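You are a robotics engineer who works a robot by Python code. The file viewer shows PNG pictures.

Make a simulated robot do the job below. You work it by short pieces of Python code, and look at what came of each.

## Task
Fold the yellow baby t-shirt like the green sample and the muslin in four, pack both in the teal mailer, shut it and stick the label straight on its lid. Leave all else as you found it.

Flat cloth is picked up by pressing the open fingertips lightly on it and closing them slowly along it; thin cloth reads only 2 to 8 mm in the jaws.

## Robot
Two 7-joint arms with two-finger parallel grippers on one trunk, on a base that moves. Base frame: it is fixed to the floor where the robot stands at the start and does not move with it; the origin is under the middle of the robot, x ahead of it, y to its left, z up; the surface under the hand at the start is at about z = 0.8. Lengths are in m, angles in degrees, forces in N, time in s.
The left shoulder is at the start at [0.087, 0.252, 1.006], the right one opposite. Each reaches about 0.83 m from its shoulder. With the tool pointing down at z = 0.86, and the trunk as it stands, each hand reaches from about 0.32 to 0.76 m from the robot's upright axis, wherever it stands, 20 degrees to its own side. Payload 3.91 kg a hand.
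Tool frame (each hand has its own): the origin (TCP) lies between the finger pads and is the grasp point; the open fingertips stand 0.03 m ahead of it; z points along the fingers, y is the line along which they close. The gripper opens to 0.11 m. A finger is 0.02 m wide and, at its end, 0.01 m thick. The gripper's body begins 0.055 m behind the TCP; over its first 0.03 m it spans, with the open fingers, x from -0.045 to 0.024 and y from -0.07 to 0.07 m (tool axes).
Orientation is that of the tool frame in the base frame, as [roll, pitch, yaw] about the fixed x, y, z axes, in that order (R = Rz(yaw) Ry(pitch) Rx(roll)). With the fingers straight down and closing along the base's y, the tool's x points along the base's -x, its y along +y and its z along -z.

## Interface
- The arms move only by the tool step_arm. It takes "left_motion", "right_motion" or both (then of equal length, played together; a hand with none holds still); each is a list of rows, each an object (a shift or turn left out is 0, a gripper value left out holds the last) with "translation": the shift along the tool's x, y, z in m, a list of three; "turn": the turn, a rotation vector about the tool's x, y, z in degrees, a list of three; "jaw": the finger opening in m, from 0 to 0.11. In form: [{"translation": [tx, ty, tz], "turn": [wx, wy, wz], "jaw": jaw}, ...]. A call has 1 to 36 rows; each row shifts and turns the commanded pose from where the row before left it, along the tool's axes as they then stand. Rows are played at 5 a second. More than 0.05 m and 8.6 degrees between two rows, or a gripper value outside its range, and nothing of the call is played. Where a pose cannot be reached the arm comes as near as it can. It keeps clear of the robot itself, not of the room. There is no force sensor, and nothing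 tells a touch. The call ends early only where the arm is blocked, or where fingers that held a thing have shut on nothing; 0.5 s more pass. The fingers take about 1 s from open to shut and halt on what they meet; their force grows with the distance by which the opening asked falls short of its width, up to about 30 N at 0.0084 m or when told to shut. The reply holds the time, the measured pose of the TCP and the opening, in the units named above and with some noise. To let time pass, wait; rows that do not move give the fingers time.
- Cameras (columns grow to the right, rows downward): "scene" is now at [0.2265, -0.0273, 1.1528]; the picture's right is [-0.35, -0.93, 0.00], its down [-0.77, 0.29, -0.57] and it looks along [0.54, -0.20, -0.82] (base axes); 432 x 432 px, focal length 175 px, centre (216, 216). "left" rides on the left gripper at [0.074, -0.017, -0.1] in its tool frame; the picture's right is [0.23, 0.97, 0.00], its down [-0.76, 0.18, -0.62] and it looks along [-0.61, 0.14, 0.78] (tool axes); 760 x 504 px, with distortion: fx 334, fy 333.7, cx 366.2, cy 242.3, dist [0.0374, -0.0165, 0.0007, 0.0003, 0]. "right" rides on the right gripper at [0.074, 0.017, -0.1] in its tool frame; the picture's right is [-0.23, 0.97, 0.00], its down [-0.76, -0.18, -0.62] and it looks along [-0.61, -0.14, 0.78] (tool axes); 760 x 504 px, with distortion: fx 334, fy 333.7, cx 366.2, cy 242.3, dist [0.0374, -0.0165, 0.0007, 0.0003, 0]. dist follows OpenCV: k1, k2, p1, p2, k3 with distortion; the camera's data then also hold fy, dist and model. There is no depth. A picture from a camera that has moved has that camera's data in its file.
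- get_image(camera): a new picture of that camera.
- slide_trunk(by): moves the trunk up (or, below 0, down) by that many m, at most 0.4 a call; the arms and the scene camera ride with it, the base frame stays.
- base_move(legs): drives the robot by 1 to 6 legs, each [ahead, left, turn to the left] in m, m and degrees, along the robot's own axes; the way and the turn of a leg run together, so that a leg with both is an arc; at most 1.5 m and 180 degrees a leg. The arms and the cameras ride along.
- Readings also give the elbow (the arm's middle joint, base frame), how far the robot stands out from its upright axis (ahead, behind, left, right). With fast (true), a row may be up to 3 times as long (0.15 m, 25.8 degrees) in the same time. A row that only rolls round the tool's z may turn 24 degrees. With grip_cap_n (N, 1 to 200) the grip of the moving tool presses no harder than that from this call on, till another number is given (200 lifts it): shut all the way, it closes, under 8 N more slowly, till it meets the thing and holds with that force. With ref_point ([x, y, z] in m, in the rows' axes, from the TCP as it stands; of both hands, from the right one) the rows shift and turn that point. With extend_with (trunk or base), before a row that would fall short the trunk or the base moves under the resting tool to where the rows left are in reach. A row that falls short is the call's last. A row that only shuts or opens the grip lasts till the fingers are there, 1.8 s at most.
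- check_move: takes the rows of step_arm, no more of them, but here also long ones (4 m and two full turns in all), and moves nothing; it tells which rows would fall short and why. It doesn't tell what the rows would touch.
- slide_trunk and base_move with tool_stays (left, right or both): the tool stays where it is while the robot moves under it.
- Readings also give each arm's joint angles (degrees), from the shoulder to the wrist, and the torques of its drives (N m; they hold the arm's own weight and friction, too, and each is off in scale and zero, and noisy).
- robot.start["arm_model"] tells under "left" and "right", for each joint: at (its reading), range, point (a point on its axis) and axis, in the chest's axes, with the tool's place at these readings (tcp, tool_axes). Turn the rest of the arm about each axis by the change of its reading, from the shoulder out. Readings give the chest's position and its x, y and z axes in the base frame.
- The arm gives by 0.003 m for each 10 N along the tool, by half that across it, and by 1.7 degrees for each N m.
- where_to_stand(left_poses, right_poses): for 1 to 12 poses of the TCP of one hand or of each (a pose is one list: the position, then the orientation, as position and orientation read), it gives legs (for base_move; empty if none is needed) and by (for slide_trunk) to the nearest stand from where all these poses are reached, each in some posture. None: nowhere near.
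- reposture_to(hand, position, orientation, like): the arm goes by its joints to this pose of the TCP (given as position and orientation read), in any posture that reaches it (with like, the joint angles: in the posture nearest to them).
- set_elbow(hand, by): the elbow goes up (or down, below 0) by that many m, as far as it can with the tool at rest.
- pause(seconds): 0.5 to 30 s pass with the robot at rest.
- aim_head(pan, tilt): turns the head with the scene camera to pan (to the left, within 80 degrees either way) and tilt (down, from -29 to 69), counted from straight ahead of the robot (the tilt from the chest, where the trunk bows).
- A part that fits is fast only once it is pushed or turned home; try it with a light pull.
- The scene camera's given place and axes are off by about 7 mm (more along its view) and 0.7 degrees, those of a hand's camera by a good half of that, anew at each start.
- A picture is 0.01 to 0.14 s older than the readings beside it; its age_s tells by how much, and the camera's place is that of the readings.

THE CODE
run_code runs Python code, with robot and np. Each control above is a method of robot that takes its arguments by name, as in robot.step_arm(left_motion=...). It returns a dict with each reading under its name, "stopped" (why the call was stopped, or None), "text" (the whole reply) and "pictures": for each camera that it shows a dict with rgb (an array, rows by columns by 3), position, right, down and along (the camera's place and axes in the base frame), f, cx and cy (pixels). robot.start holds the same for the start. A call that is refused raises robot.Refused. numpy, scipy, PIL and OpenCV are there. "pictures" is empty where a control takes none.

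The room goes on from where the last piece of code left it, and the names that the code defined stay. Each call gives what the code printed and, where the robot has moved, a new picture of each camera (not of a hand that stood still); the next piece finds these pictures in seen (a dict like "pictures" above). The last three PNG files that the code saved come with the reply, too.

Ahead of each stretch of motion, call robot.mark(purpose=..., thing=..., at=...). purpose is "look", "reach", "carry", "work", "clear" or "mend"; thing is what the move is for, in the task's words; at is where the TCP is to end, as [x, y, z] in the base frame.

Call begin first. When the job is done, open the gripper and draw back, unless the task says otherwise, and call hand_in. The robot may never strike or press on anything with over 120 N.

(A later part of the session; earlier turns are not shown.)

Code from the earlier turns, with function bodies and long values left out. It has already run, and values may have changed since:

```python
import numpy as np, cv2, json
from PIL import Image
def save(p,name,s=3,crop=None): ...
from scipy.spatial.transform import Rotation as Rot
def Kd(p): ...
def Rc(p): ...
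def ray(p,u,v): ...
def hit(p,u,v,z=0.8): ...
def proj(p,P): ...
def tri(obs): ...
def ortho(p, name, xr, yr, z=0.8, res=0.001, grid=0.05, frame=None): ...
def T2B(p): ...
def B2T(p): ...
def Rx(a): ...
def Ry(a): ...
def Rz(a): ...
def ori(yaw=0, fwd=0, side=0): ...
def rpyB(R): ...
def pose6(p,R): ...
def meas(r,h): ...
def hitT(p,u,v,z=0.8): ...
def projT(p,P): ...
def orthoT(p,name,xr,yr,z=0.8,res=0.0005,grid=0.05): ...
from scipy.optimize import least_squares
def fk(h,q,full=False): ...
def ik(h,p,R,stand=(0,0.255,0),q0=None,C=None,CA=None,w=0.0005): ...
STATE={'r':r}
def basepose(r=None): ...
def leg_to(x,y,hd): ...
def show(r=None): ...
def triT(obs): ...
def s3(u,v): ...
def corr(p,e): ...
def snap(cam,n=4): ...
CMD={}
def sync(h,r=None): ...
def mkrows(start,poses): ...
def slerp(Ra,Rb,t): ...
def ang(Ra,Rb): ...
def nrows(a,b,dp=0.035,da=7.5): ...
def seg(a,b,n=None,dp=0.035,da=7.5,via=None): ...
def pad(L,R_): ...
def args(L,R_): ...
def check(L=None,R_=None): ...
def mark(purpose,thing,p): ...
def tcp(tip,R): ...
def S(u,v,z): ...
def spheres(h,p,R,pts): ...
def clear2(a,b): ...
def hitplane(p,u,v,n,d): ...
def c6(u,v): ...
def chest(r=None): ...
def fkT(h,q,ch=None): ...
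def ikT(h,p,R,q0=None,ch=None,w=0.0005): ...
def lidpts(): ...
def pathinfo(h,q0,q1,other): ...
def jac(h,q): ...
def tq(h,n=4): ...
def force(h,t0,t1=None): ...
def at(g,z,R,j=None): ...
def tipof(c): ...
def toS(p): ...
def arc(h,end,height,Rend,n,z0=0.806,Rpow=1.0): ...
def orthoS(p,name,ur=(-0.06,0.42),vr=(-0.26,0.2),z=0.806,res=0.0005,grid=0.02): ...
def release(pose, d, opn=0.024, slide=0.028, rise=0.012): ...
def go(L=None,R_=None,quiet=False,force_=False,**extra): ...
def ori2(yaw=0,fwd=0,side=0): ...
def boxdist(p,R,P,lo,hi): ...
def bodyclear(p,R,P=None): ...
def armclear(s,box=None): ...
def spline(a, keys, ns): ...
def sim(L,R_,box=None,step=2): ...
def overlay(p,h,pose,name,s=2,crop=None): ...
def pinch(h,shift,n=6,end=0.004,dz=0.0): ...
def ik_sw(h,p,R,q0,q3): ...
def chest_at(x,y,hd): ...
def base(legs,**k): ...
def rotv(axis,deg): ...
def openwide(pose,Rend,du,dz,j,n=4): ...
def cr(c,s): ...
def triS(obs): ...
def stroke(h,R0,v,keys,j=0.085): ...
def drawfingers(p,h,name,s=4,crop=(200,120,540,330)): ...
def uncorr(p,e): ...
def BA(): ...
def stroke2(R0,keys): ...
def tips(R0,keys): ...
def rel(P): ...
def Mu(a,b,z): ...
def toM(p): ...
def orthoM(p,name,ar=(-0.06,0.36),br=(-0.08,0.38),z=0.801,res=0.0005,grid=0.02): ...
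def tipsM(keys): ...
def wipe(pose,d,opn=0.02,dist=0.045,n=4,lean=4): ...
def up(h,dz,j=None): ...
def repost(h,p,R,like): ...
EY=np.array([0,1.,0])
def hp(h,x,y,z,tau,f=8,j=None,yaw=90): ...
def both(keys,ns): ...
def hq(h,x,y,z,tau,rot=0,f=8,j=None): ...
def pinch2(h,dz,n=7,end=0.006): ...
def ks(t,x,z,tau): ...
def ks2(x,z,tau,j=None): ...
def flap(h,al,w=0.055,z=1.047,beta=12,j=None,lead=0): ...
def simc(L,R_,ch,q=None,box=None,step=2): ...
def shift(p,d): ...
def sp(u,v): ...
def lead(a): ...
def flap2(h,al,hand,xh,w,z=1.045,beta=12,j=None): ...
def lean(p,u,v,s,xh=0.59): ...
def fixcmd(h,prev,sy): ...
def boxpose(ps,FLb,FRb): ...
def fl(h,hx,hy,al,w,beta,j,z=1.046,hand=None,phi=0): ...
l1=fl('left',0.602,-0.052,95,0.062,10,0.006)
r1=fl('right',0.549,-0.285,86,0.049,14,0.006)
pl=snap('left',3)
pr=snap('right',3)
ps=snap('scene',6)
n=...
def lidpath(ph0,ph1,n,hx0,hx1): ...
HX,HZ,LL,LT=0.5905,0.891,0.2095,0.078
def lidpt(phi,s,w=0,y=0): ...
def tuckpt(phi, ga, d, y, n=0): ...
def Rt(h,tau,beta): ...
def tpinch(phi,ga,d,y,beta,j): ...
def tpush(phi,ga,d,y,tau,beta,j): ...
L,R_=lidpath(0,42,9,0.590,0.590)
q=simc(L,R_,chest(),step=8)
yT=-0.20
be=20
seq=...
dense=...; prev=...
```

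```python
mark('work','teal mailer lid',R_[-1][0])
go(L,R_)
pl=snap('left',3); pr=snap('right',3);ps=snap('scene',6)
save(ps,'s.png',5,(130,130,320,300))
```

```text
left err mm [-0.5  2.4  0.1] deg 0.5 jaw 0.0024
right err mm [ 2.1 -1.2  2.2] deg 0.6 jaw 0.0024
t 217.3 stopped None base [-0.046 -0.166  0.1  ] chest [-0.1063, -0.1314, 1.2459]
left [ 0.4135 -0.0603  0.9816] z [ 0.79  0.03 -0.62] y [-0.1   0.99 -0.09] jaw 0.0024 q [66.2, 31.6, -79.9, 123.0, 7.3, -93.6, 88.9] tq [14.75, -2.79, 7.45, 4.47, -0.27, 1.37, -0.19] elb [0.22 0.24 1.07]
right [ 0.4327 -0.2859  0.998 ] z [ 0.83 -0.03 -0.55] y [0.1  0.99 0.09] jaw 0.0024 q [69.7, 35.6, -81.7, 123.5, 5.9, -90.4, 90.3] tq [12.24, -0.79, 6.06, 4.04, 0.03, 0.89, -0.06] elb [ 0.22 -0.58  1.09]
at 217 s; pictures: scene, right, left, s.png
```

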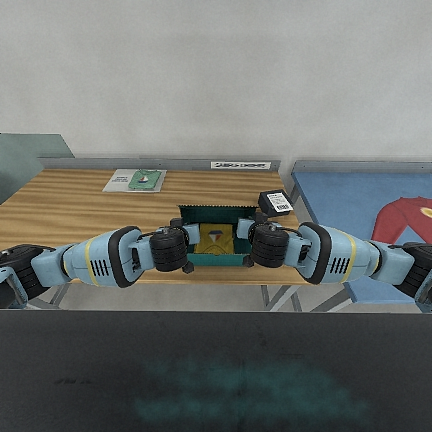

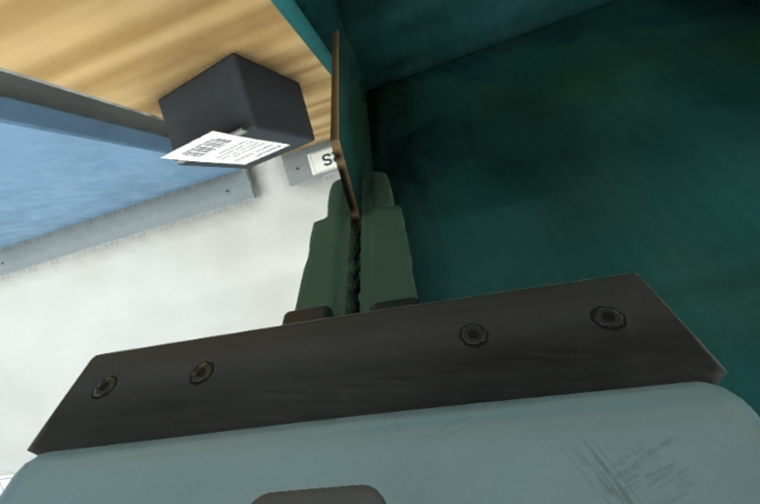

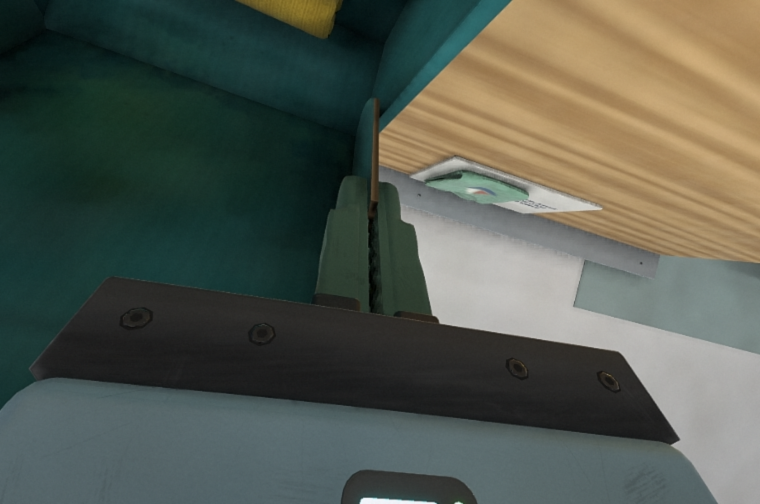

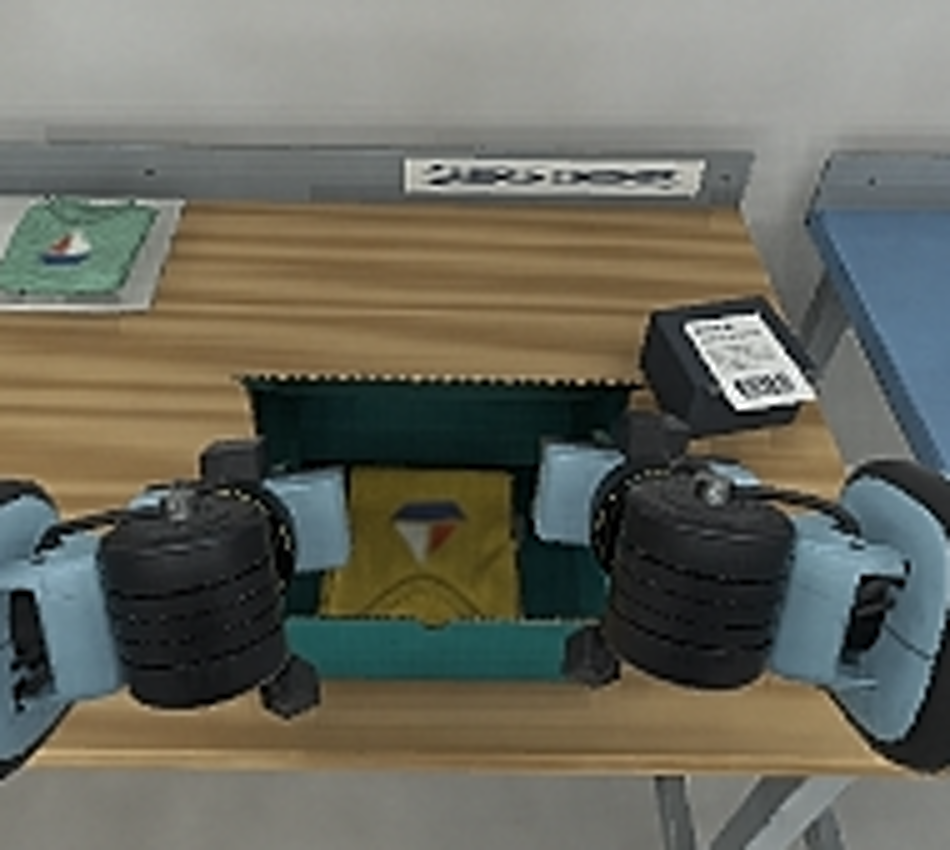

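```python
prLab3=pr
def sp(u,v,x0=130,y0=130,s=5): return (ps,x0+(u+.5)/s-.5,y0+(v+.5)/s-.5)
o=B2T(np.array(ps['position']));print('cam',o)
for uv in ((260,379),(440,382),(625,386)):
    X=hitT(*sp(*uv),1.104);print(X.round(4),np.degrees(np.arctan2(HX-X[0],X[2]-HZ)),np.hypot(HX-X[0],X[2]-HZ))
print('front top',hitT(*sp(300,616),0.891),hitT(*sp(580,621),0.891),'notch',hitT(*sp(433,621),0.891),'bot',hitT(*sp(330,678),0.8),hitT(*sp(560,681),0.8))
print('Lh bottom',hitT(pl,356,137,0.893),'Rh bottom',hitT(pr,368,92,0.893))
YC=-0.170
def boxmodel(phi,ga,flaps=True):
    P=[]
    for y in np.arange(-0.128,0.1281,0.008):
        for z in (0.81,0.83,0.85,0.87,0.88,0.891): P+= [[HX-0.211,YC+y,z],[HX+0.001,YC+y,z]]
    for x in np.arange(HX-0.211,HX,0.008):
        for z in (0.81,0.83,0.85,0.87,0.891): P+=[[x,YC+0.128,z],[x,YC-0.128,z]]
    for y in np.arange(-0.116,0.1161,0.008):
        for s in np.linspace(0,LL,22): P.append(lidpt(phi,s,0,YC+y))
        if abs(y)<0.113:
            for d in np.linspace(0,LT,11): P.append(tuckpt(phi,ga,d,YC+y))
    if flaps:
        for w in np.linspace(0.008,0.079,10):
            for s in np.linspace(0.09,0.201-0.33*w,12): P+=[lidpt(phi,s,w,YC+0.117),lidpt(phi,s,w,YC-0.117)]
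    P=np.array(P);return (P,np.zeros(len(P)))
def fingclear(pose,P):
    p,R,j=pose;j=max(j or 0,0.003)
    return round(min(boxdist(p,R,P,(-0.011,j/2,-0.055),(0.011,j/2+0.011,0.03)),boxdist(p,R,P,(-0.011,-j/2-0.011,-0.055),(0.011,-j/2,0.03))),4)
BX=boxmodel(42,0)
yT=-0.205;be=20
p0,R0,_=CMD['right'];ax=-R0[:,2]
k1=(p0+[0,-0.002,0],R0,0.028);k2=(p0+ax*0.055+[0,-0.006,0],R0,0.03)
pre=tpinch(42,0,0.094,yT-0.014,be,0.036)
t3=lidpt(42,0.262,0.056,-0.285);R3=slerp(R0,pre[1],0.2);k3=(tcp(t3,R3),R3,0.033)
t4=lidpt(42,0.308,0.036,-0.25);R4=slerp(R0,pre[1],0.65);k4=(tcp(t4,R4),R4,0.036)
R_=[k1,k1]+spline(k1,[k2,k3,k4,pre],[2,3,6,5])
simc(None,R_,chest(),box=BX,step=1);print([fingclear(p,BX[0]) for p in R_])
a=args(None,R_)[0];print([float(round(np.linalg.norm(r['turn']),1)) for r in a['right_motion']]);check(None,R_)
```

```text
cam [ 0.06799062 -0.16407567  1.41659074]
[ 0.3882 -0.078   1.104 ] 43.521289678069394 0.2937450728447214
[ 0.3877 -0.1697  1.104 ] 43.5904385666392 0.2940823449853709
[ 0.3866 -0.2638  1.104 ] 43.7549255627512 0.2948894773521393
front top [ 0.37663553 -0.07836198  0.891     ] [ 0.37533327 -0.26876225  0.891     ] notch [ 0.37399827 -0.16882175  0.891     ] bot [ 0.37712832 -0.09194593  0.8       ] [ 0.37684601 -0.26617583  0.8       ]
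Lh bottom [ 0.58907936 -0.05099498  0.893     ] Rh bottom [ 0.58927727 -0.288472    0.893     ]
0  | r [ 70  36 -82 124   6 -90  90] e0.000/0 body 0.010 arm 0.043(12) | LR 0.071 (5, 11)
1  | r [ 70  36 -82 124   6 -90  90] e0.000/0 body 0.010 arm 0.043(12) | LR 0.071 (5, 11)
2  | r [ 70  37 -82 129   7 -95  90] e0.000/0 body 0.018 arm 0.062(12) | LR 0.073 (5, 10)
3  | r [  70   37  -81  134    7 -100   91] e0.000/0 body 0.028 arm 0.081(12) | LR 0.079 (5, 10)
4  | r [  72   38  -82  139    9 -101   86] e0.000/0 body 0.050 arm 0.098(12) | LR 0.087 (5, 10)
5  | r [  75   39  -83  142   11 -101   82] e0.000/0 body 0.065 arm 0.111(12) | LR 0.096 (5, 10)
6  | r [  73   38  -79  143   12 -102   73] e0.006/1 body 0.071 arm 0.116(12) | LR 0.098 (15, 10)
7  | r [  65   35  -69  143   11 -104   58] e0.013/2 body 0.073 arm 0.117(12) | LR 0.094 (15, 10)
8  | r [  55   29  -57  143    9 -107   39] e0.019/3 body 0.077 arm 0.119(12) | LR 0.091 (15, 10)
9  | r [  46   21  -45  143    6 -109   18] e0.021/3 body 0.081 arm 0.121(12) | LR 0.09 (15, 10)
10  | r [  39   10  -36  143    2 -112   -3] e0.021/3 body 0.084 arm 0.125(12) | LR 0.091 (15, 10)
11  | r [  35    1  -30  143   -2 -114  -22] e0.019/3 body 0.088 arm 0.128(12) | LR 0.094 (15, 10)
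12  | r [  42    9  -34  143    9 -114  -16] e0.014/2 body 0.091 arm 0.132(12) | LR 0.098 (15, 10)
13  | r [  44   10  -34  143   14 -114  -20] e0.008/1 body 0.093 arm 0.135(12) | LR 0.1 (5, 0)
14  | r [  46   11  -34  143   17 -114  -24] e0.001/0 body 0.095 arm 0.137(12) | LR 0.099 (5, 0)
15  | r [  49   12  -34  141   21 -114  -29] e0.000/0 body 0.093 arm 0.128(13) | LR 0.097 (5, 0)
16  | r [  52   12  -34  138   25 -114  -34] e0.000/0 body 0.090 arm 0.118(13) | LR 0.094 (5, 0)
17  | r [  55   12  -34  135   29 -113  -39] e0.000/0 body 0.088 arm 0.110(13) | LR 0.093 (5, 0)
[0.0123, 0.0123, 0.012, 0.0261, 0.0463, 0.0485, 0.047, 0.0416, 0.0346, 0.0272, 0.0237, 0.0237, 0.0233, 0.0202, 0.0178, 0.0165, 0.017, 0.0218]
[0.0, 0.0, 0.0, 0.0, 6.5, 6.5, 6.5, 7.3, 7.3, 7.3, 7.3, 7.3, 7.3, 6.8, 6.8, 6.8, 6.8, 6.8]
CHECK: right hand would fall short: row 8, 9, 10 (row 8: joint 4 at its end (1 is at the shoulder); short by 0.012 m and 6.0 degrees; another posture of the arm reaches the last pose; with extend_with the robot looks for a place from which the rows are in reach)
at 217 s; pictures: scene
```

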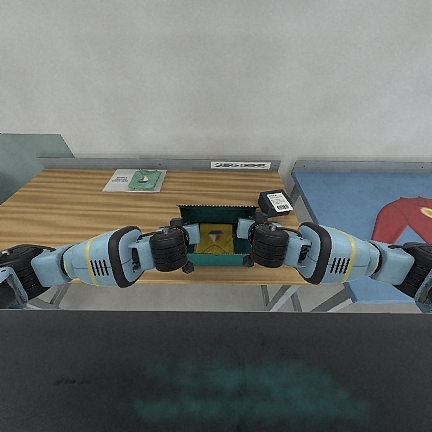

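```python
HX=0.5892;PH=43.3;BX=boxmodel(PH,0)
yT=-0.195;be=8
pre=tpinch(PH,0,0.096,yT-0.003,be,0.036)
k2=(p0+ax*0.05+[0,0.008,0],R0,0.03)
t3=lidpt(PH,0.258,0.058,-0.245);R3=rotv(EY,3)@slerp(R0,pre[1],0.15);k3=(tcp(t3,R3),R3,0.033)
t4=lidpt(PH,0.304,0.038,-0.215);R4=rotv(EY,2)@slerp(R0,pre[1],0.62);k4=(tcp(t4,R4),R4,0.036)
R_=[k1,k1]+spline(k1,[k2,k3,k4,pre],[2,3,6,5])
q=simc(None,R_,chest(),box=BX,step=2);print([fingclear(p,BX[0]) for p in R_])
a=args(None,R_)[0];print([float(round(np.linalg.norm(r['turn']),1)) for r in a['right_motion']])
seq=[tpinch(PH,0,0.056,yT,be,0.02),tpinch(PH,20,0.056,yT,be,0),tpinch(PH,40,0.056,yT,be,0),tpinch(PH-2,60,0.056,yT,be,0),
     tpush(48,75,0.056,yT,85,8,0.04),tpush(58,95,0.056,yT,68,5,0.05),tpush(66,106,0.056,yT,55,0,0.05),tpush(73,106,0.056,yT,50,0,0.05)]
check(None,R_+seq)
```

```text
0  | r [ 70  36 -82 124   6 -90  90] e0.000/0 body 0.004 arm 0.036(12) | LR 0.071 (5, 11)
2  | r [ 70  35 -82 128   7 -95  90] e0.000/0 body 0.010 arm 0.052(12) | LR 0.067 (5, 10)
4  | r [  72   33  -82  135   10 -104   88] e0.000/0 body 0.037 arm 0.087(12) | LR 0.063 (5, 10)
6  | r [  76   28  -82  138   16 -110   81] e0.000/0 body 0.066 arm 0.113(12) | LR 0.056 (15, 11)
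8  | r [  81   26  -83  140   23 -111   71] e0.000/0 body 0.084 arm 0.130(17) | LR 0.046 (15, 10)
10  | r [  87   26  -84  141   30 -109   60] e0.000/0 body 0.094 arm 0.136(17) | LR 0.047 (15, 10)
12  | r [  92   26  -84  140   37 -106   46] e0.000/0 body 0.097 arm 0.142(12) | LR 0.054 (15, 10)
14  | r [  97   26  -84  137   43 -102   33] e0.000/0 body 0.100 arm 0.138(13) | LR 0.059 (15, 10)
16  | r [101  26 -85 134  48 -98  17] e0.000/0 body 0.100 arm 0.124(13) | LR 0.066 (15, 10)
17  | r [103  26 -85 132  51 -96  10] e0.000/0 body 0.099 arm 0.120(13) | LR 0.071 (15, 10)
[0.0123, 0.0123, 0.0091, 0.0189, 0.0386, 0.0442, 0.0438, 0.0398, 0.0351, 0.0294, 0.0248, 0.0215, 0.0197, 0.0192, 0.0176, 0.0177, 0.0191, 0.0246]
[0.0, 0.0, 0.0, 0.0, 5.0, 5.0, 5.0, 7.6, 7.6, 7.6, 7.6, 7.6, 7.6, 7.4, 7.4, 7.4, 7.4, 7.4]
CHECK: every row is in reach
at 217 s; pictures: scene
```

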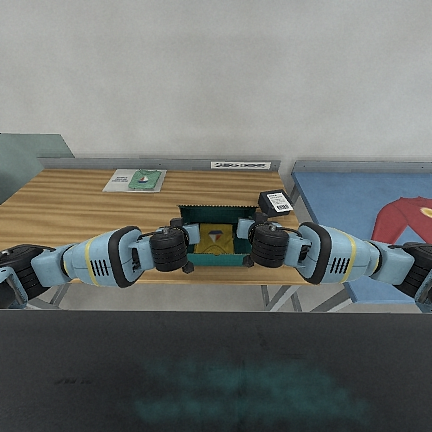

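```python
k2=(p0+ax*0.05+[0,0.002,0],R0,0.03)
R_=[k1,k1]+spline(k1,[k2,k3,k4,pre],[2,3,6,5])
mark('reach','teal mailer tuck flap',pre[0])
go(None,R_)
pl=snap('left',3); pr=snap('right',3);ps=snap('scene',6)
save(ps,'s.png',5,(130,130,320,300))
```

```text
right err mm [ 0.6  0.  -0.3] deg 0.2 jaw 0.0365
t 221.3 stopped None base [-0.046 -0.166  0.1  ] chest [-0.1054, -0.1319, 1.245]
left [ 0.4133 -0.0628  0.9813] z [ 0.78  0.02 -0.62] y [-0.09  0.99 -0.08] jaw 0.0024 q [66.5, 31.2, -79.8, 123.1, 7.7, -93.8, 88.4] tq [14.73, 0.1, 7.8, 3.1, -0.85, 0.29, 0.2] elb [0.22 0.24 1.07]
right [ 0.3599 -0.2022  1.1347] z [ 0.68  0.14 -0.72] y [-0.73 -0.   -0.68] jaw 0.0365 q [103.8, 25.7, -85.1, 131.7, 51.0, -95.6, 9.6] tq [14.51, 0.88, 7.69, -0.27, -0.78, 0.01, 0.0] elb [ 0.29 -0.53  1.25]
at 221 s; pictures: scene, right, s.png
```

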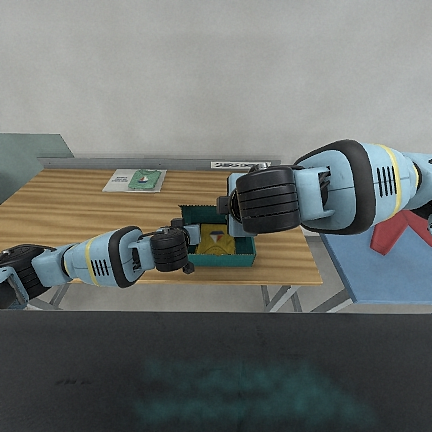

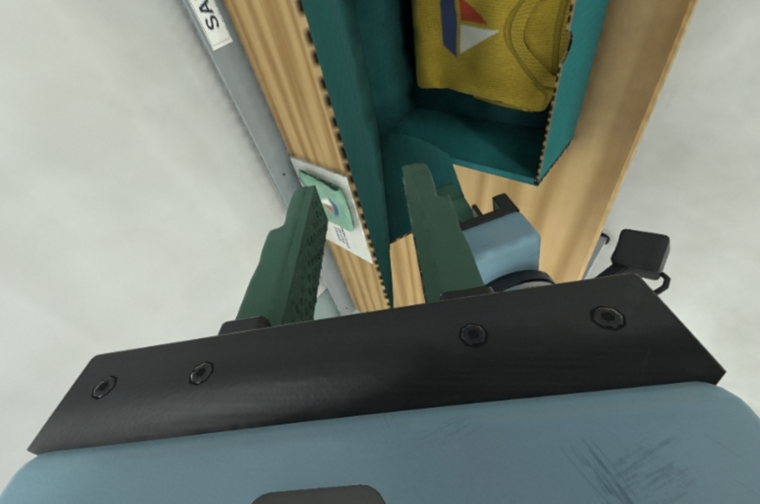

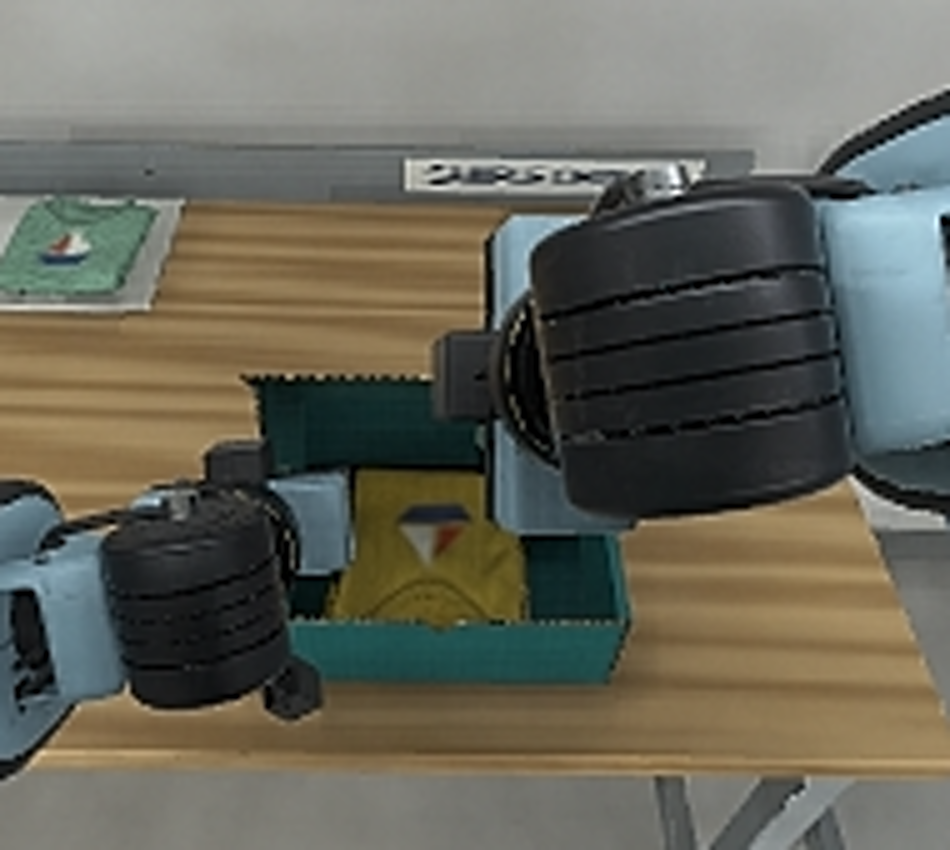

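```python
def drawmodel(p,name,phi,ga,s=2,crop=None,gain=1.4):
    im=cv2.resize(np.clip(p['rgb']*gain,0,255).astype(np.uint8),None,fx=s,fy=s,interpolation=cv2.INTER_CUBIC)
    lines=[[tuckpt(phi,ga,LT,YC+y) for y in np.linspace(-0.1,0.1,21)],[lidpt(phi,LL,0,YC+y) for y in np.linspace(-0.116,0.116,21)],
           [[HX-0.2105,YC+y,0.891] for y in np.linspace(-0.128,0.128,21)],[[HX,YC+y,0.891] for y in np.linspace(-0.116,0.116,21)]]
    o=B2T(np.array(p['position']));al=B2T(np.array(p['along']))
    for l in lines:
        l=np.array([x for x in np.array(l) if (x-o)@al>0.03])
        if len(l)<2: continue
        uv=(projT(p,l)+.5)*s-.5
        for a in uv: cv2.circle(im,tuple(int(v) for v in np.round(np.clip(a,-1e4,1e4))),1,(255,0,0),-1)
    if crop: im=im[crop[1]*s:crop[3]*s,crop[0]*s:crop[2]*s]
    Image.fromarray(im).save(name)
YC=-0.174
drawmodel(pr,'r.png',PH,0,2,(200,0,650,330))
for uv in ((303,12),(335,130),(372,250)):
    best=min(((np.min(np.linalg.norm(projT(pr,np.array([tuckpt(ph,0,LT,y) for y in np.linspace(-0.27,-0.07,400)]))-uv,axis=1)),ph) for ph in np.arange(40,47,0.1)));print(uv,best)
print(hitT(*sp(631,622),0.891),hitT(*sp(611,683),0.8),hitT(*sp(330,680),0.8),hitT(*sp(440,626),0.891),hitT(pr,539,184,0.8) ,hitT(pr,538,183,0.891))
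```

```text
(303, 12) (np.float64(0.31702733813268147), np.float64(42.400000000000034))
(335, 130) (np.float64(0.5254861068828205), np.float64(42.00000000000003))
(372, 250) (np.float64(0.10511326444378102), np.float64(41.90000000000003))
[ 0.37572185 -0.30314109  0.891     ] [ 0.37647389 -0.30444632  0.8       ] [ 0.37628761 -0.092207    0.8       ] [ 0.37095093 -0.17355857  0.891     ] [0.40957288 0.03165601 0.8       ] [ 0.38203475 -0.04455262  0.891     ]
at 221 s; pictures: r.png
```

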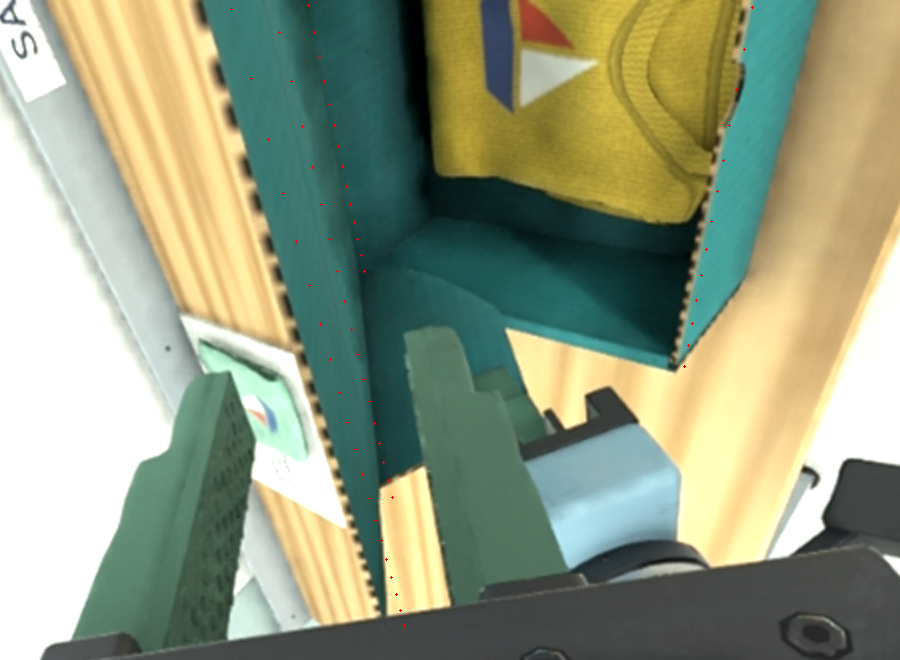

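```python
HX=0.5935
for uv in ((303,12),(335,130),(372,250)):
    best=min(((np.min(np.linalg.norm(projT(pr,np.array([tuckpt(ph,0,LT,y) for y in np.linspace(-0.27,-0.07,400)]))-uv,axis=1)),ph) for ph in np.arange(40,47,0.1)));print(uv,best)
PH=42.7;DXL=-0.004;yL=-0.135;sL=0.172
def ltop(phi,gap,tau,beta=14,s=sL,j=0.0):
    R=Rt('left',tau,beta);t=lidpt(phi,s,-(gap+0.00125),yL)+[DXL,0,0];return (tcp(t,R),R,j)
# right
g=tpinch(PH,0,0.056,yT,be,0.012)
R_=seg(CMD['right'],g,3)+[(g[0],g[1],0.0)]*2
n0=len(R_)
pL,RL,_=CMD['left'];axL=-RL[:,2]
l1=(pL+[0,0.003,0],RL,0.028);l2=(pL+axL*0.048+[0,0.006,0],RL,0.028)
hov=ltop(PH,0.02,-5)
R3=slerp(RL,hov[1],0.22);l3=(tcp([0.405,0.030,1.005],R3),R3,0.02)
R4=slerp(RL,hov[1],0.6);l4=(tcp([0.462,0.010,1.062],R4),R4,0.008)
L=[CMD['left']]*n0+[l1,l1]+spline(l1,[l2,l3,l4,(hov[0],hov[1],0.008)],[2,4,6,6])
R_+=[R_[-1]]*8
gs=[3,9,16,23,30,37,44,50,55,58]
R_+=[tpinch(PH,a,0.056,yT,be,0.0) for a in gs]
L,R_=pad(L,R_);print(len(L))
q=None
for i in range(len(L)):
    ga=0 if i<n0+8 else gs[min(i-n0-8,len(gs)-1)];bx=boxmodel(PH,ga)
    print(i,'ga',ga,'Lfing',fingclear((L[i][0],L[i][1],L[i][2] or 0),bx[0]),end=' ');q=simc([L[i]],[R_[i]],chest(),q,box=bx)
a=args(L,R_)[0];print([float(round(np.linalg.norm(r['turn']),1)) for r in a['left_motion']]);check(L,R_)
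```

```text
(303, 12) (np.float64(0.12645178127365775), np.float64(42.90000000000004))
(335, 130) (np.float64(0.5962983508311623), np.float64(42.500000000000036))
(372, 250) (np.float64(0.26392497328062126), np.float64(42.400000000000034))
25
0 ga 0 Lfing 0.0 0  | l [ 67  31 -80 123   7 -94  88] e0.000/0 body 0.027 arm 0.056(12) | r [103  26 -86 130  49 -94   8] e0.000/0 body 0.088 arm 0.108(13) | LR 0.065 (5, 0)
1 ga 0 Lfing 0.0 0  | l [ 67  31 -80 123   7 -94  88] e0.000/0 body 0.027 arm 0.056(12) | r [102  26 -87 128  48 -92   7] e0.000/0 body 0.073 arm 0.094(13) | LR 0.064 (5, 0)
2 ga 0 Lfing 0.0 0  | l [ 67  31 -80 123   7 -94  88] e0.000/0 body 0.027 arm 0.056(12) | r [101  26 -88 126  47 -90   6] e0.000/0 body 0.059 arm 0.079(13) | LR 0.063 (4, 0)
3 ga 0 Lfing 0.0 0  | l [ 67  31 -80 123   7 -94  88] e0.000/0 body 0.027 arm 0.056(12) | r [101  26 -88 126  47 -90   6] e0.000/0 body 0.059 arm 0.079(13) | LR 0.063 (4, 0)
4 ga 0 Lfing 0.0 0  | l [ 67  31 -80 123   7 -94  88] e0.000/0 body 0.027 arm 0.056(12) | r [101  26 -88 126  47 -90   6] e0.000/0 body 0.059 arm 0.079(13) | LR 0.063 (4, 0)
5 ga 0 Lfing 0.0103 0  | l [ 66  32 -80 123   8 -93  88] e0.000/0 body 0.027 arm 0.056(12) | r [101  26 -88 126  47 -90   6] e0.000/0 body 0.059 arm 0.079(13) | LR 0.065 (4, 0)
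6 ga 0 Lfing 0.0103 0  | l [ 66  32 -80 123   8 -93  88] e0.000/0 body 0.027 arm 0.056(12) | r [101  26 -88 126  47 -90   6] e0.000/0 body 0.059 arm 0.079(13) | LR 0.065 (4, 0)
7 ga 0 Lfing 0.0121 0  | l [ 67  32 -79 128   8 -99  89] e0.000/0 body 0.031 arm 0.071(12) | r [101  26 -88 126  47 -90   6] e0.000/0 body 0.059 arm 0.079(13) | LR 0.055 (5, 10)
8 ga 0 Lfing 0.0286 0  | l [  67   32  -79  132    9 -102   89] e0.000/0 body 0.036 arm 0.085(12) | r [101  26 -88 126  47 -90   6] e0.000/0 body 0.059 arm 0.079(13) | LR 0.049 (5, 10)
9 ga 0 Lfing 0.0363 0  | l [ 68  38 -78 136  13 -98  85] e0.000/0 body 0.044 arm 0.093(12) | r [101  26 -88 126  47 -90   6] e0.000/0 body 0.059 arm 0.079(13) | LR 0.065 (5, 10)
10 ga 0 Lfing 0.0425 0  | l [ 69  45 -77 138  19 -91  80] e0.000/0 body 0.046 arm 0.100(12) | r [101  26 -88 126  47 -90   6] e0.000/0 body 0.059 arm 0.079(13) | LR 0.091 (5, 10)
11 ga 0 Lfing 0.0557 0  | l [ 70  52 -75 138  25 -82  73] e0.000/0 body 0.046 arm 0.110(12) | r [101  26 -88 126  47 -90   6] e0.000/0 body 0.059 arm 0.079(13) | LR 0.121 (5, 10)
12 ga 0 Lfing 0.0717 0  | l [ 72  58 -74 137  33 -73  64] e0.000/0 body 0.052 arm 0.121(12) | r [101  26 -88 126  47 -90   6] e0.000/0 body 0.059 arm 0.079(13) | LR 0.147 (5, 10)
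13 ga 3 Lfing 0.0877 0  | l [ 75  62 -73 134  42 -67  53] e0.000/0 body 0.058 arm 0.130(12) | r [101  26 -89 128  43 -91   8] e0.000/0 body 0.059 arm 0.079(13) | LR 0.165 (4, 10)
14 ga 9 Lfing 0.0919 0  | l [ 78  63 -72 130  52 -65  42] e0.000/0 body 0.064 arm 0.135(12) | r [100  25 -93 131  34 -93  11] e0.000/0 body 0.059 arm 0.079(13) | LR 0.175 (4, 8)
15 ga 16 Lfing 0.0897 0  | l [ 82  61 -72 125  61 -65  31] e0.000/0 body 0.071 arm 0.141(12) | r [ 98  24 -98 133  23 -96  14] e0.000/0 body 0.059 arm 0.079(13) | LR 0.179 (4, 6)
16 ga 23 Lfing 0.0811 0  | l [ 85  59 -71 121  69 -67  21] e0.000/0 body 0.080 arm 0.147(12) | r [  97   23 -103  134   12 -100   16] e0.000/0 body 0.059 arm 0.079(13) | LR 0.178 (4, 4)
17 ga 30 Lfing 0.0692 0  | l [ 87  55 -71 116  75 -70  13] e0.000/0 body 0.089 arm 0.152(12) | r [  96   21 -109  134    1 -103   18] e0.000/0 body 0.059 arm 0.079(13) | LR 0.175 (4, 4)
18 ga 37 Lfing 0.0555 0  | l [ 89  50 -71 111  79 -73   6] e0.000/0 body 0.097 arm 0.157(12) | r [  94   19 -115  132   -9 -106   20] e0.000/0 body 0.059 arm 0.079(13) | LR 0.174 (4, 4)
19 ga 44 Lfing 0.0405 0  | l [ 91  45 -72 105  83 -76  -1] e0.000/0 body 0.102 arm 0.155(12) | r [  93   17 -120  129  -18 -109   22] e0.000/0 body 0.059 arm 0.079(13) | LR 0.172 (0, 0)
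20 ga 50 Lfing 0.0267 0  | l [ 92  40 -72  99  86 -79  -8] e0.000/0 body 0.102 arm 0.144(12) | r [  92   15 -125  126  -26 -112   23] e0.000/0 body 0.059 arm 0.079(13) | LR 0.155 (0, 0)
21 ga 55 Lfing 0.0143 0  | l [ 93  34 -73  93  88 -82 -14] e0.000/0 body 0.094 arm 0.131(12) | r [  91   14 -128  122  -31 -114   24] e0.000/0 body 0.059 arm 0.079(13) | LR 0.136 (0, 0)
22 ga 58 Lfing 0.0118 0  | l [ 94  28 -75  86  90 -84 -21] e0.000/0 body 0.081 arm 0.119(13) | r [  89   13 -129  120  -35 -114   24] e0.000/0 body 0.059 arm 0.079(13) | LR 0.117 (0, 0)
23 ga 58 Lfing 0.0099 0  | l [ 95  22 -76  79  91 -87 -28] e0.000/0 body 0.073 arm 0.100(13) | r [  89   13 -129  120  -35 -114   24] e0.000/0 body 0.059 arm 0.079(13) | LR 0.099 (0, 0)
24 ga 58 Lfing 0.008 0  | l [ 95  15 -77  70  92 -90 -35] e0.000/0 body 0.067 arm 0.086(13) | r [  89   13 -129  120  -35 -114   24] e0.000/0 body 0.059 arm 0.079(13) | LR 0.085 (0, 0)
[0.0, 0.0, 0.0, 0.0, 0.0, 0.0, 0.0, 0.0, 0.0, 5.7, 5.7, 5.7, 5.7, 6.6, 6.6, 6.6, 6.6, 6.6, 6.6, 6.9, 6.9, 6.9, 6.9, 6.9, 6.9]
CHECK: every row is in reach
at 221 s; pictures: scene
```

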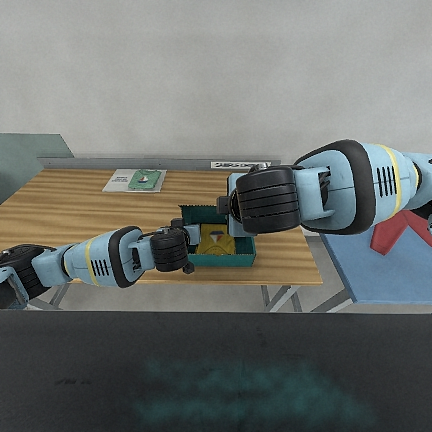

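```python
be=13
g=tpinch(PH,0,0.056,yT,be,0.012)
R_=seg(CMD['right'],g,3)+[(g[0],g[1],0.0)]*2
hov=ltop(PH,0.022,-5)
l4=(tcp([0.470,0.010,1.075],R4),R4,0.008)
L=[CMD['left']]*n0+[l1,l1]+spline(l1,[l2,l3,l4,(hov[0],hov[1],0.008)],[2,4,6,6])
R_+=[R_[-1]]*8
R_+=[tpinch(PH,a,0.056,yT,be,0.0) for a in gs]
L,R_=pad(L,R_)
bx=boxmodel(PH,58);print([fingclear(p,bx[0]) for p in L[-8:]])
mark('work','teal mailer tuck flap',R_[-1][0])
go(L,R_)
pl=snap('left',3); pr=snap('right',3);ps=snap('scene',6)
drawmodel(ps,'s.png',PH,58,5,(130,130,320,300),1.2)
drawmodel(pr,'r.png',PH,58,1.0 and 2,(130,0,650,330))
```

```text
[0.0729, 0.0628, 0.0514, 0.0387, 0.0254, 0.0208, 0.0154, 0.0097]
left err mm [-0.3 -0.5  0.6] deg 0.4 jaw 0.0084
right err mm [-0.   0.   0.5] deg 0.7 jaw 0.0024
t 227.3 stopped None base [-0.046 -0.167  0.1  ] chest [-0.1055, -0.1322, 1.2451]
left [ 0.4922 -0.1283  1.0628] z [-0.09 -0.24 -0.97] y [ 1.   -0.   -0.09] jaw 0.0084 q [96.3, 14.5, -78.6, 69.1, 93.5, -89.0, -35.4] tq [21.72, -0.28, 8.25, 0.64, 0.22, 0.3, 0.19] elb [0.3  0.14 1.21]
right [ 0.3676 -0.2017  1.0296] z [0.96 0.23 0.17] y [ 0.18  0.01 -0.98] jaw 0.0024 q [78.9, 23.8, -117.5, 121.8, -47.1, -98.9, 13.7] tq [13.7, 0.38, 5.84, 3.35, -1.08, -0.27, -0.3] elb [ 0.26 -0.52  1.1 ]
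Traceback (most recent call last):
  File "code136", line 16, in <module>
    drawmodel(pr,'r.png',PH,58,1.0 and 2,(130,0,650,330))
    ~~~~~~~~~^^^^^^^^^^^^^^^^^^^^^^^^^^^^^^^^^^^^^^^^^^^^
  File "code134", line 11, in drawmodel
    for a in uv: cv2.circle(im,tuple(int(v) for v in np.round(np.clip(a,-1e4,1e4))),1,(255,0,0),-1)
                               ~~~~~^^^^^^^^^^^^^^^^^^^^^^^^^^^^^^^^^^^^^^^^^^^^^^^
  File "code134", line 11, in <genexpr>
    for a in uv: cv2.circle(im,tuple(int(v) for v in np.round(np.clip(a,-1e4,1e4))),1,(255,0,0),-1)
                                     ~~~^^^
ValueError: cannot convert float NaN to integer
at 227 s; pictures: scene, right, left, s.png
```

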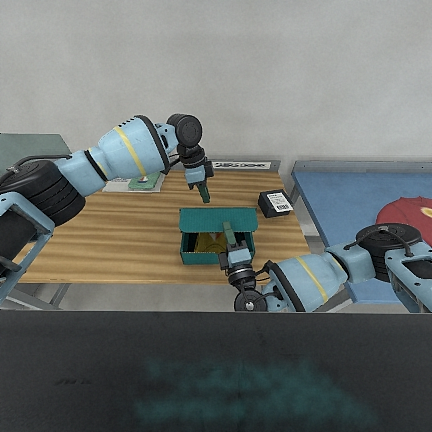

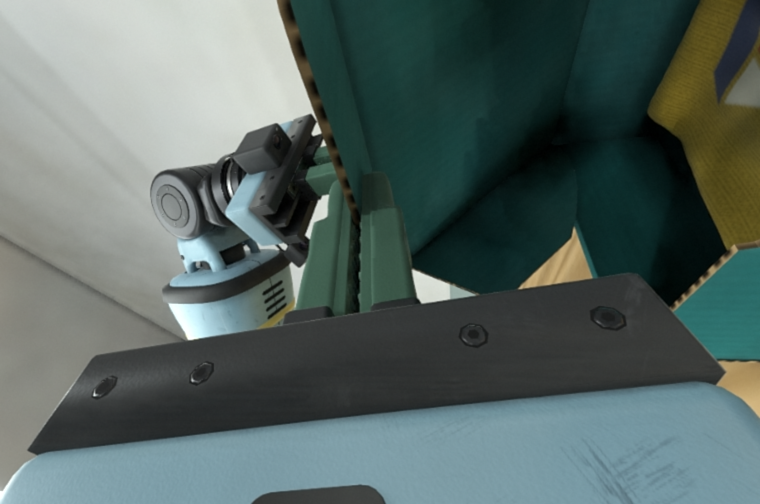

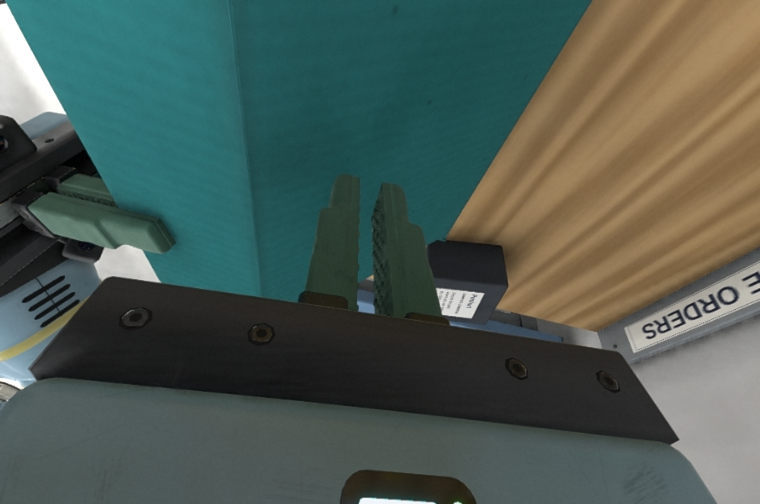

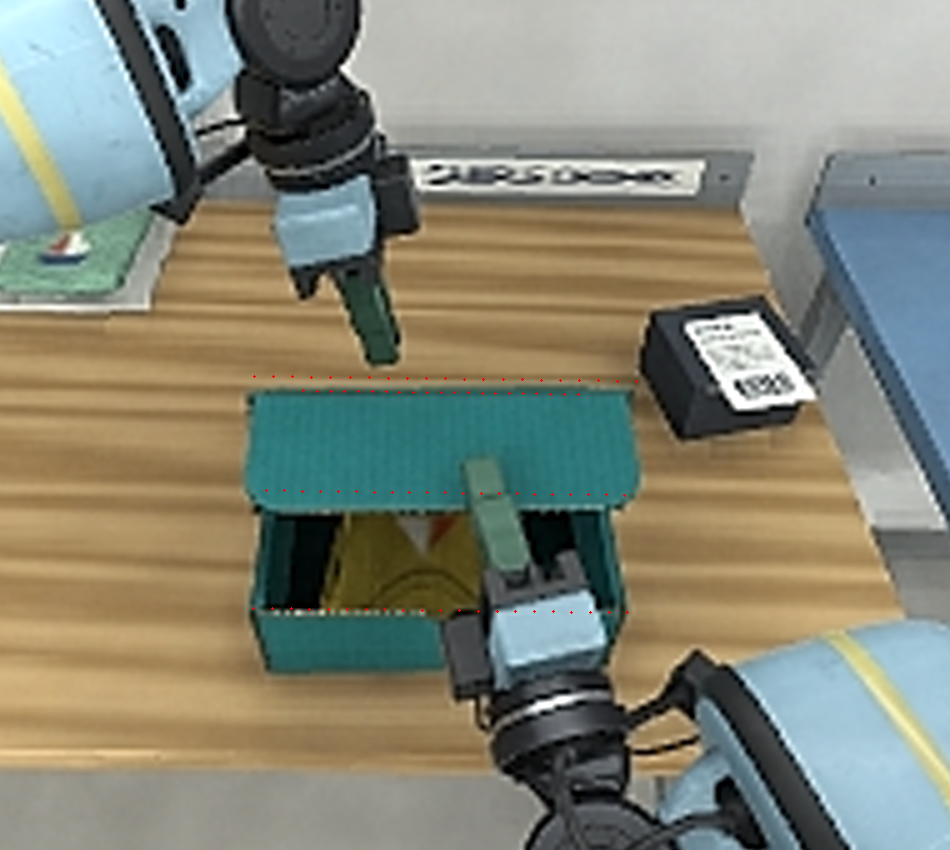

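```python
def ray2(p,u,v):
    o,d=ray(p,u,v);o=B2T(o);d=B2T(d);d2=np.array([d[0],d[2]]);return np.array([o[0],o[2]]),d2/np.linalg.norm(d2)
def chain(hx,ph,ga):
    a=np.radians(ph);t=np.radians(ph+ga);H=np.array([hx,HZ]);Cc=H+LL*np.array([-np.sin(a),np.cos(a)]);E=Cc+LT*np.array([-np.sin(t),np.cos(t)])
    return {'hinge':H,'crease':Cc,'edge':E,'wall':np.array([hx-0.2105,0.891]),'foot':np.array([hx-0.212,0.8])}
def fit(obs,x0,fix=None):
    def f(x):
        c=chain(*x);r=[]
        for k,p,u,v in obs:
            o,d=ray2(p,u,v);e=c[k]-o;r.append((e[0]*d[1]-e[1]*d[0])*1000)
        r+=list((np.array(x)-x0)*(fix or [10,0.02,0.02]));return r
    s=least_squares(f,x0);return s.x.round(4),np.round(s.fun[:len(obs)],1)
print('left',fit([('hinge',pl,591,0),('hinge',pl,520,117),('hinge',pl,447,235),('crease',pl,229,0),('crease',pl,243,150),('crease',pl,261,290),('edge',pl,40,80),('edge',pl,90,160),('edge',pl,155,275)],[0.595,43,58]))
print('scene',fit([('wall',*sp(340,611)),('foot',*sp(340,673)),('crease',*sp(300,391)),('crease',*sp(580,391)),('edge',*sp(340,513)),('edge',*sp(580,513))],[0.595,43,58]))
print('right',fit([('wall',pr,705,275),('wall',pr,680,303),('edge',pr,285,10),('edge',pr,330,140),('edge',pr,352,205),('crease',pr,335,20),('crease',pr,365,150)],[0.595,43,58]))
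print('wall R',hitT(pr,705,275,0.891),hitT(pr,733,249,0.891),hitT(pr,680,303,0.891))
im=np.clip(pr['rgb']*1.9,0,255).astype(np.uint8);save(im,'r.png',2,(250,0,760,330))
save(pl,'l.png',3,(0,100,300,320))
print(tipof(CMD['right']))
```

```text
left (array([ 0.5931, 49.422 , 40.8443]), array([-3.5, -0.4,  4.2, -1.1, -1.3,  2.1, -1.2,  0.4,  0.8]))
scene (array([ 0.5929, 44.6882, 62.8635]), array([-0.9,  0.9, -1.1,  1.1, -0.8,  0.8]))
right (array([ 0.6033, 41.871 , 56.7449]), array([ 0.5, -0.4, -0.7, -0. ,  0.7, -1.4,  1.4]))
wall R [ 0.39344156 -0.13351466  0.891     ] [ 0.39283644 -0.15394212  0.891     ] [ 0.39224715 -0.10923091  0.891     ]
[ 0.39639923 -0.195       1.03456728]
at 227 s; pictures: r.png, l.png
```

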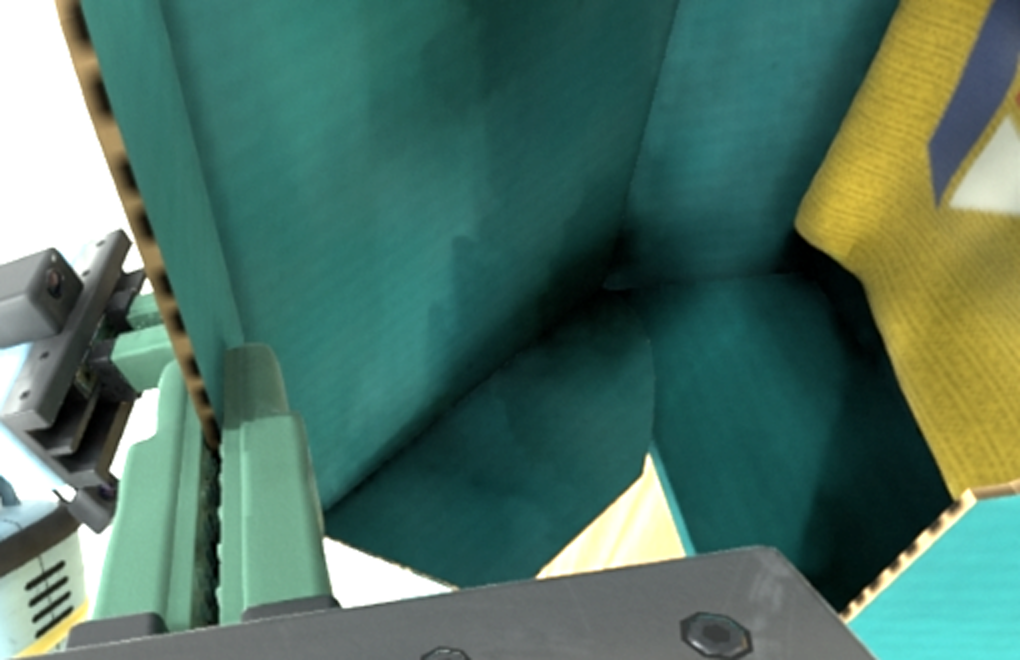

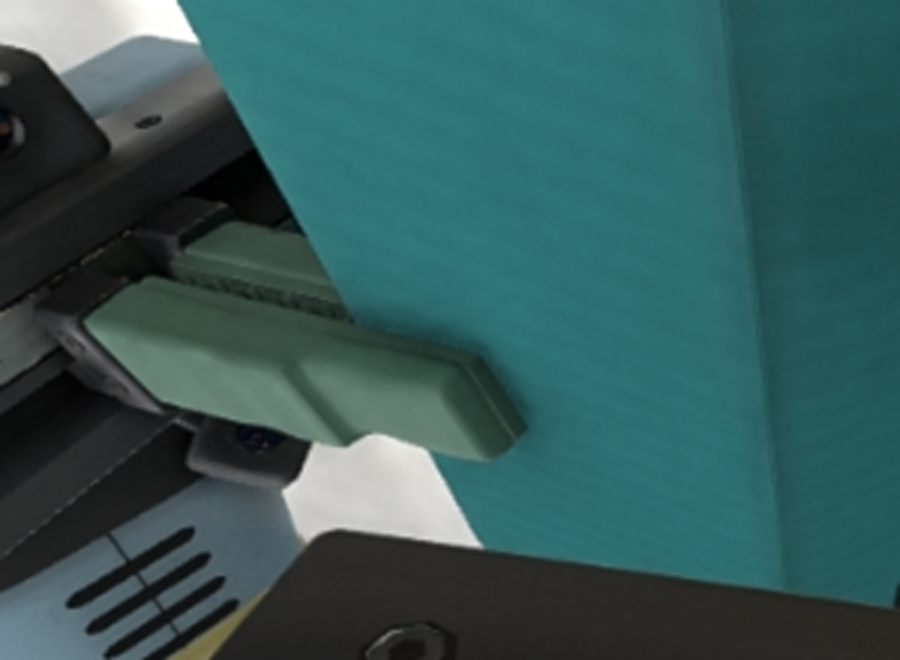

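```python
def boxlines(x):
    hx,yc,dz,rz,rx,ry,ph,ga=x[:8];Q=Rot.from_euler('xyz',[rx,ry,rz],degrees=True).as_matrix()
    def W(p): return np.array([hx-0.212,yc,0.8+dz])+Q@(np.array(p)+[0.212,0,0])   # local: hinge at x=0, table z=0
    a=np.radians(ph);t=np.radians(ph+ga);H=np.array([0,0,0.0905]);es=np.array([-np.sin(a),0,np.cos(a)]);ew=np.array([-np.cos(a),0,-np.sin(a)]);ed=np.array([-np.sin(t),0,np.cos(t)]);ey=np.array([0,1.,0])
    Cc=H+LL*es;E=Cc+LT*ed;F=np.array([-0.2105,0,0.0905])
    Ls={'hinge':(H,ey),'crease':(Cc,ey),'edge':(E,ey),'wall':(F,ey),'foot':([-0.212,0,0],ey),'lidL':(H+0.116*ey,es),'lidR':(H-0.116*ey,es),
        'sideLin':(H+0.1195*ey,[1,0,0]),'sideRin':(H-0.1195*ey,[1,0,0]),'sideLout':(H+0.129*ey,[1,0,0]),'sideRout':(H-0.129*ey,[1,0,0]),'cornBL':(np.array([-0.001,0.1195,0]),[0,0,1]),
        'cornFL':([-0.212,0.129,0],[0,0,1]),'cornFR':([-0.212,-0.129,0],[0,0,1]),'tuckL':(Cc+0.112*ey,ed),'tuckR':(Cc-0.112*ey,ed)}
    return {k:(W(p),Q@np.array(d,float)) for k,(p,d) in Ls.items()}
def fit3(obs,x0,sig=(0.02,0.02,0.001,3,1,1.5,10,15),extra=None):
    cams=sorted(set(o[0] for o in obs));rays=[(c,k,*[B2T(v) for v in ray(p,u,v)]) for c,k,p,u,v in obs]
    def f(x):
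        Ls=boxlines(x);r=[]
        for c,k,o,d in rays:
            off=x[8+3*cams.index(c):11+3*cams.index(c)];p,e=Ls[k];n=np.cross(d,e);n/=np.linalg.norm(n);r.append((p+off-o)@n/0.001)
        r+=list((x[:8]-x0)/np.array(sig))+list(x[8:]/0.004)
        if extra: r+=extra(x,Ls,cams)
        return r
    s=least_squares(f,np.r_[x0,np.zeros(3*len(cams))],x_scale='jac')
    print('box',s.x[:8].round(4));[print(c,'offset',s.x[8+3*i:11+3*i].round(4)) for i,c in enumerate(cams)];print('res',np.round(s.fun[:len(obs)],1))
    return s.x,cams
obs=[('r','hinge',pr,589,0),('r','hinge',pr,562.5,115),('r','crease',pr,332.5,0),('r','crease',pr,370,167.5),('r','edge',pr,287,0),('r','edge',pr,327,130),('r','wall',pr,673,305),('r','wall',pr,733,248),
 ('r','sideLin',pr,574,225),('r','sideLin',pr,594,277.5),('r','cornBL',pr,567.5,143.5),('r','cornBL',pr,650,137),('r','lidL',pr,555,144),('r','lidL',pr,415,254),
 ('l','hinge',pl,591,0),('l','hinge',pl,520,117),('l','hinge',pl,447,235),('l','crease',pl,229,0),('l','crease',pl,243,150),('l','crease',pl,261,290),('l','edge',pl,60,100),('l','edge',pl,116,206),('l','edge',pl,160,282),
 ('s','wall',*sp(290,611)),('s','wall',*sp(610,612)),('s','foot',*sp(290,673)),('s','foot',*sp(430,673)),('s','crease',*sp(280,391)),('s','crease',*sp(600,392)),('s','edge',*sp(290,512)),('s','edge',*sp(590,513)),
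 ('s','cornFL',*sp(249,610)),('s','cornFL',*sp(267,673)),('s','cornFR',*sp(626,613)),('s','tuckL',*sp(250,410)),('s','tuckL',*sp(245,480)),('s','tuckR',*sp(630,410)),('s','tuckR',*sp(640,480))]
pm,Rm=meas(STATE['r'],'right');tipm=pm+0.03*Rm[:,2]
def ex(x,Ls,cams):
    off=x[8+3*cams.index('r'):11+3*cams.index('r')]
    out_=[]
    for k in ('crease','edge'):
        p,e=Ls[k];p=p+off;p=p+e*(tipm[1]-p[1])/e[1];out_.append((p-tipm)@Rm[:,1]/0.001)
    return out_
x,cams=fit3(obs,np.array([0.595,-0.173,0,0,0,0,44,57]),extra=ex)
Ls=boxlines(x)
for c in cams:
    off=x[8+3*cams.index(c):11+3*cams.index(c)];print(c,{k:(lambda p,e:(p+e*(yT-p[1])/e[1])[[0,2]].round(4))(Ls[k][0]+off,Ls[k][1]) for k in ('hinge','crease','edge','wall')})
print(tipm)
```

```text
box [ 5.95500e-01 -1.70400e-01  7.00000e-04  8.60600e-01  4.00000e-01
 -4.64100e-01  4.51190e+01  5.43776e+01]
l offset [-0.0044 -0.0001  0.0056]
r offset [0.0067 0.0015 0.0051]
s offset [-0.0023 -0.0013  0.0009]
res [-0.2  1.3  2.6 -0.1  1.1 -0.   1.   2.   4.   2.7 -2.4 -0.4  0.9 -1.2
  3.   0.8 -2.1 -1.5 -0.5 -1.6 -0.3  1.6  1.9  0.5  0.7 -0.6 -0.7 -0.9
 -1.7  2.1  1.9 -1.  -2.   0.4 -2.4 -0.3  0.3 -0. ]
l {'hinge': array([0.5907, 0.8983]), 'crease': array([0.4411, 1.045 ]), 'edge': array([0.3643, 1.0315]), 'wall': array([0.3802, 0.8967])}
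r {'hinge': array([0.6019, 0.8978]), 'crease': array([0.4522, 1.0445]), 'edge': array([0.3754, 1.031 ]), 'wall': array([0.3914, 0.8962])}
s {'hinge': array([0.5928, 0.8936]), 'crease': array([0.4432, 1.0403]), 'edge': array([0.3663, 1.0268]), 'wall': array([0.3823, 0.8919])}
[ 0.39639452 -0.19497412  1.03480658]
at 227 s; pictures: none, as the robot has not moved
```

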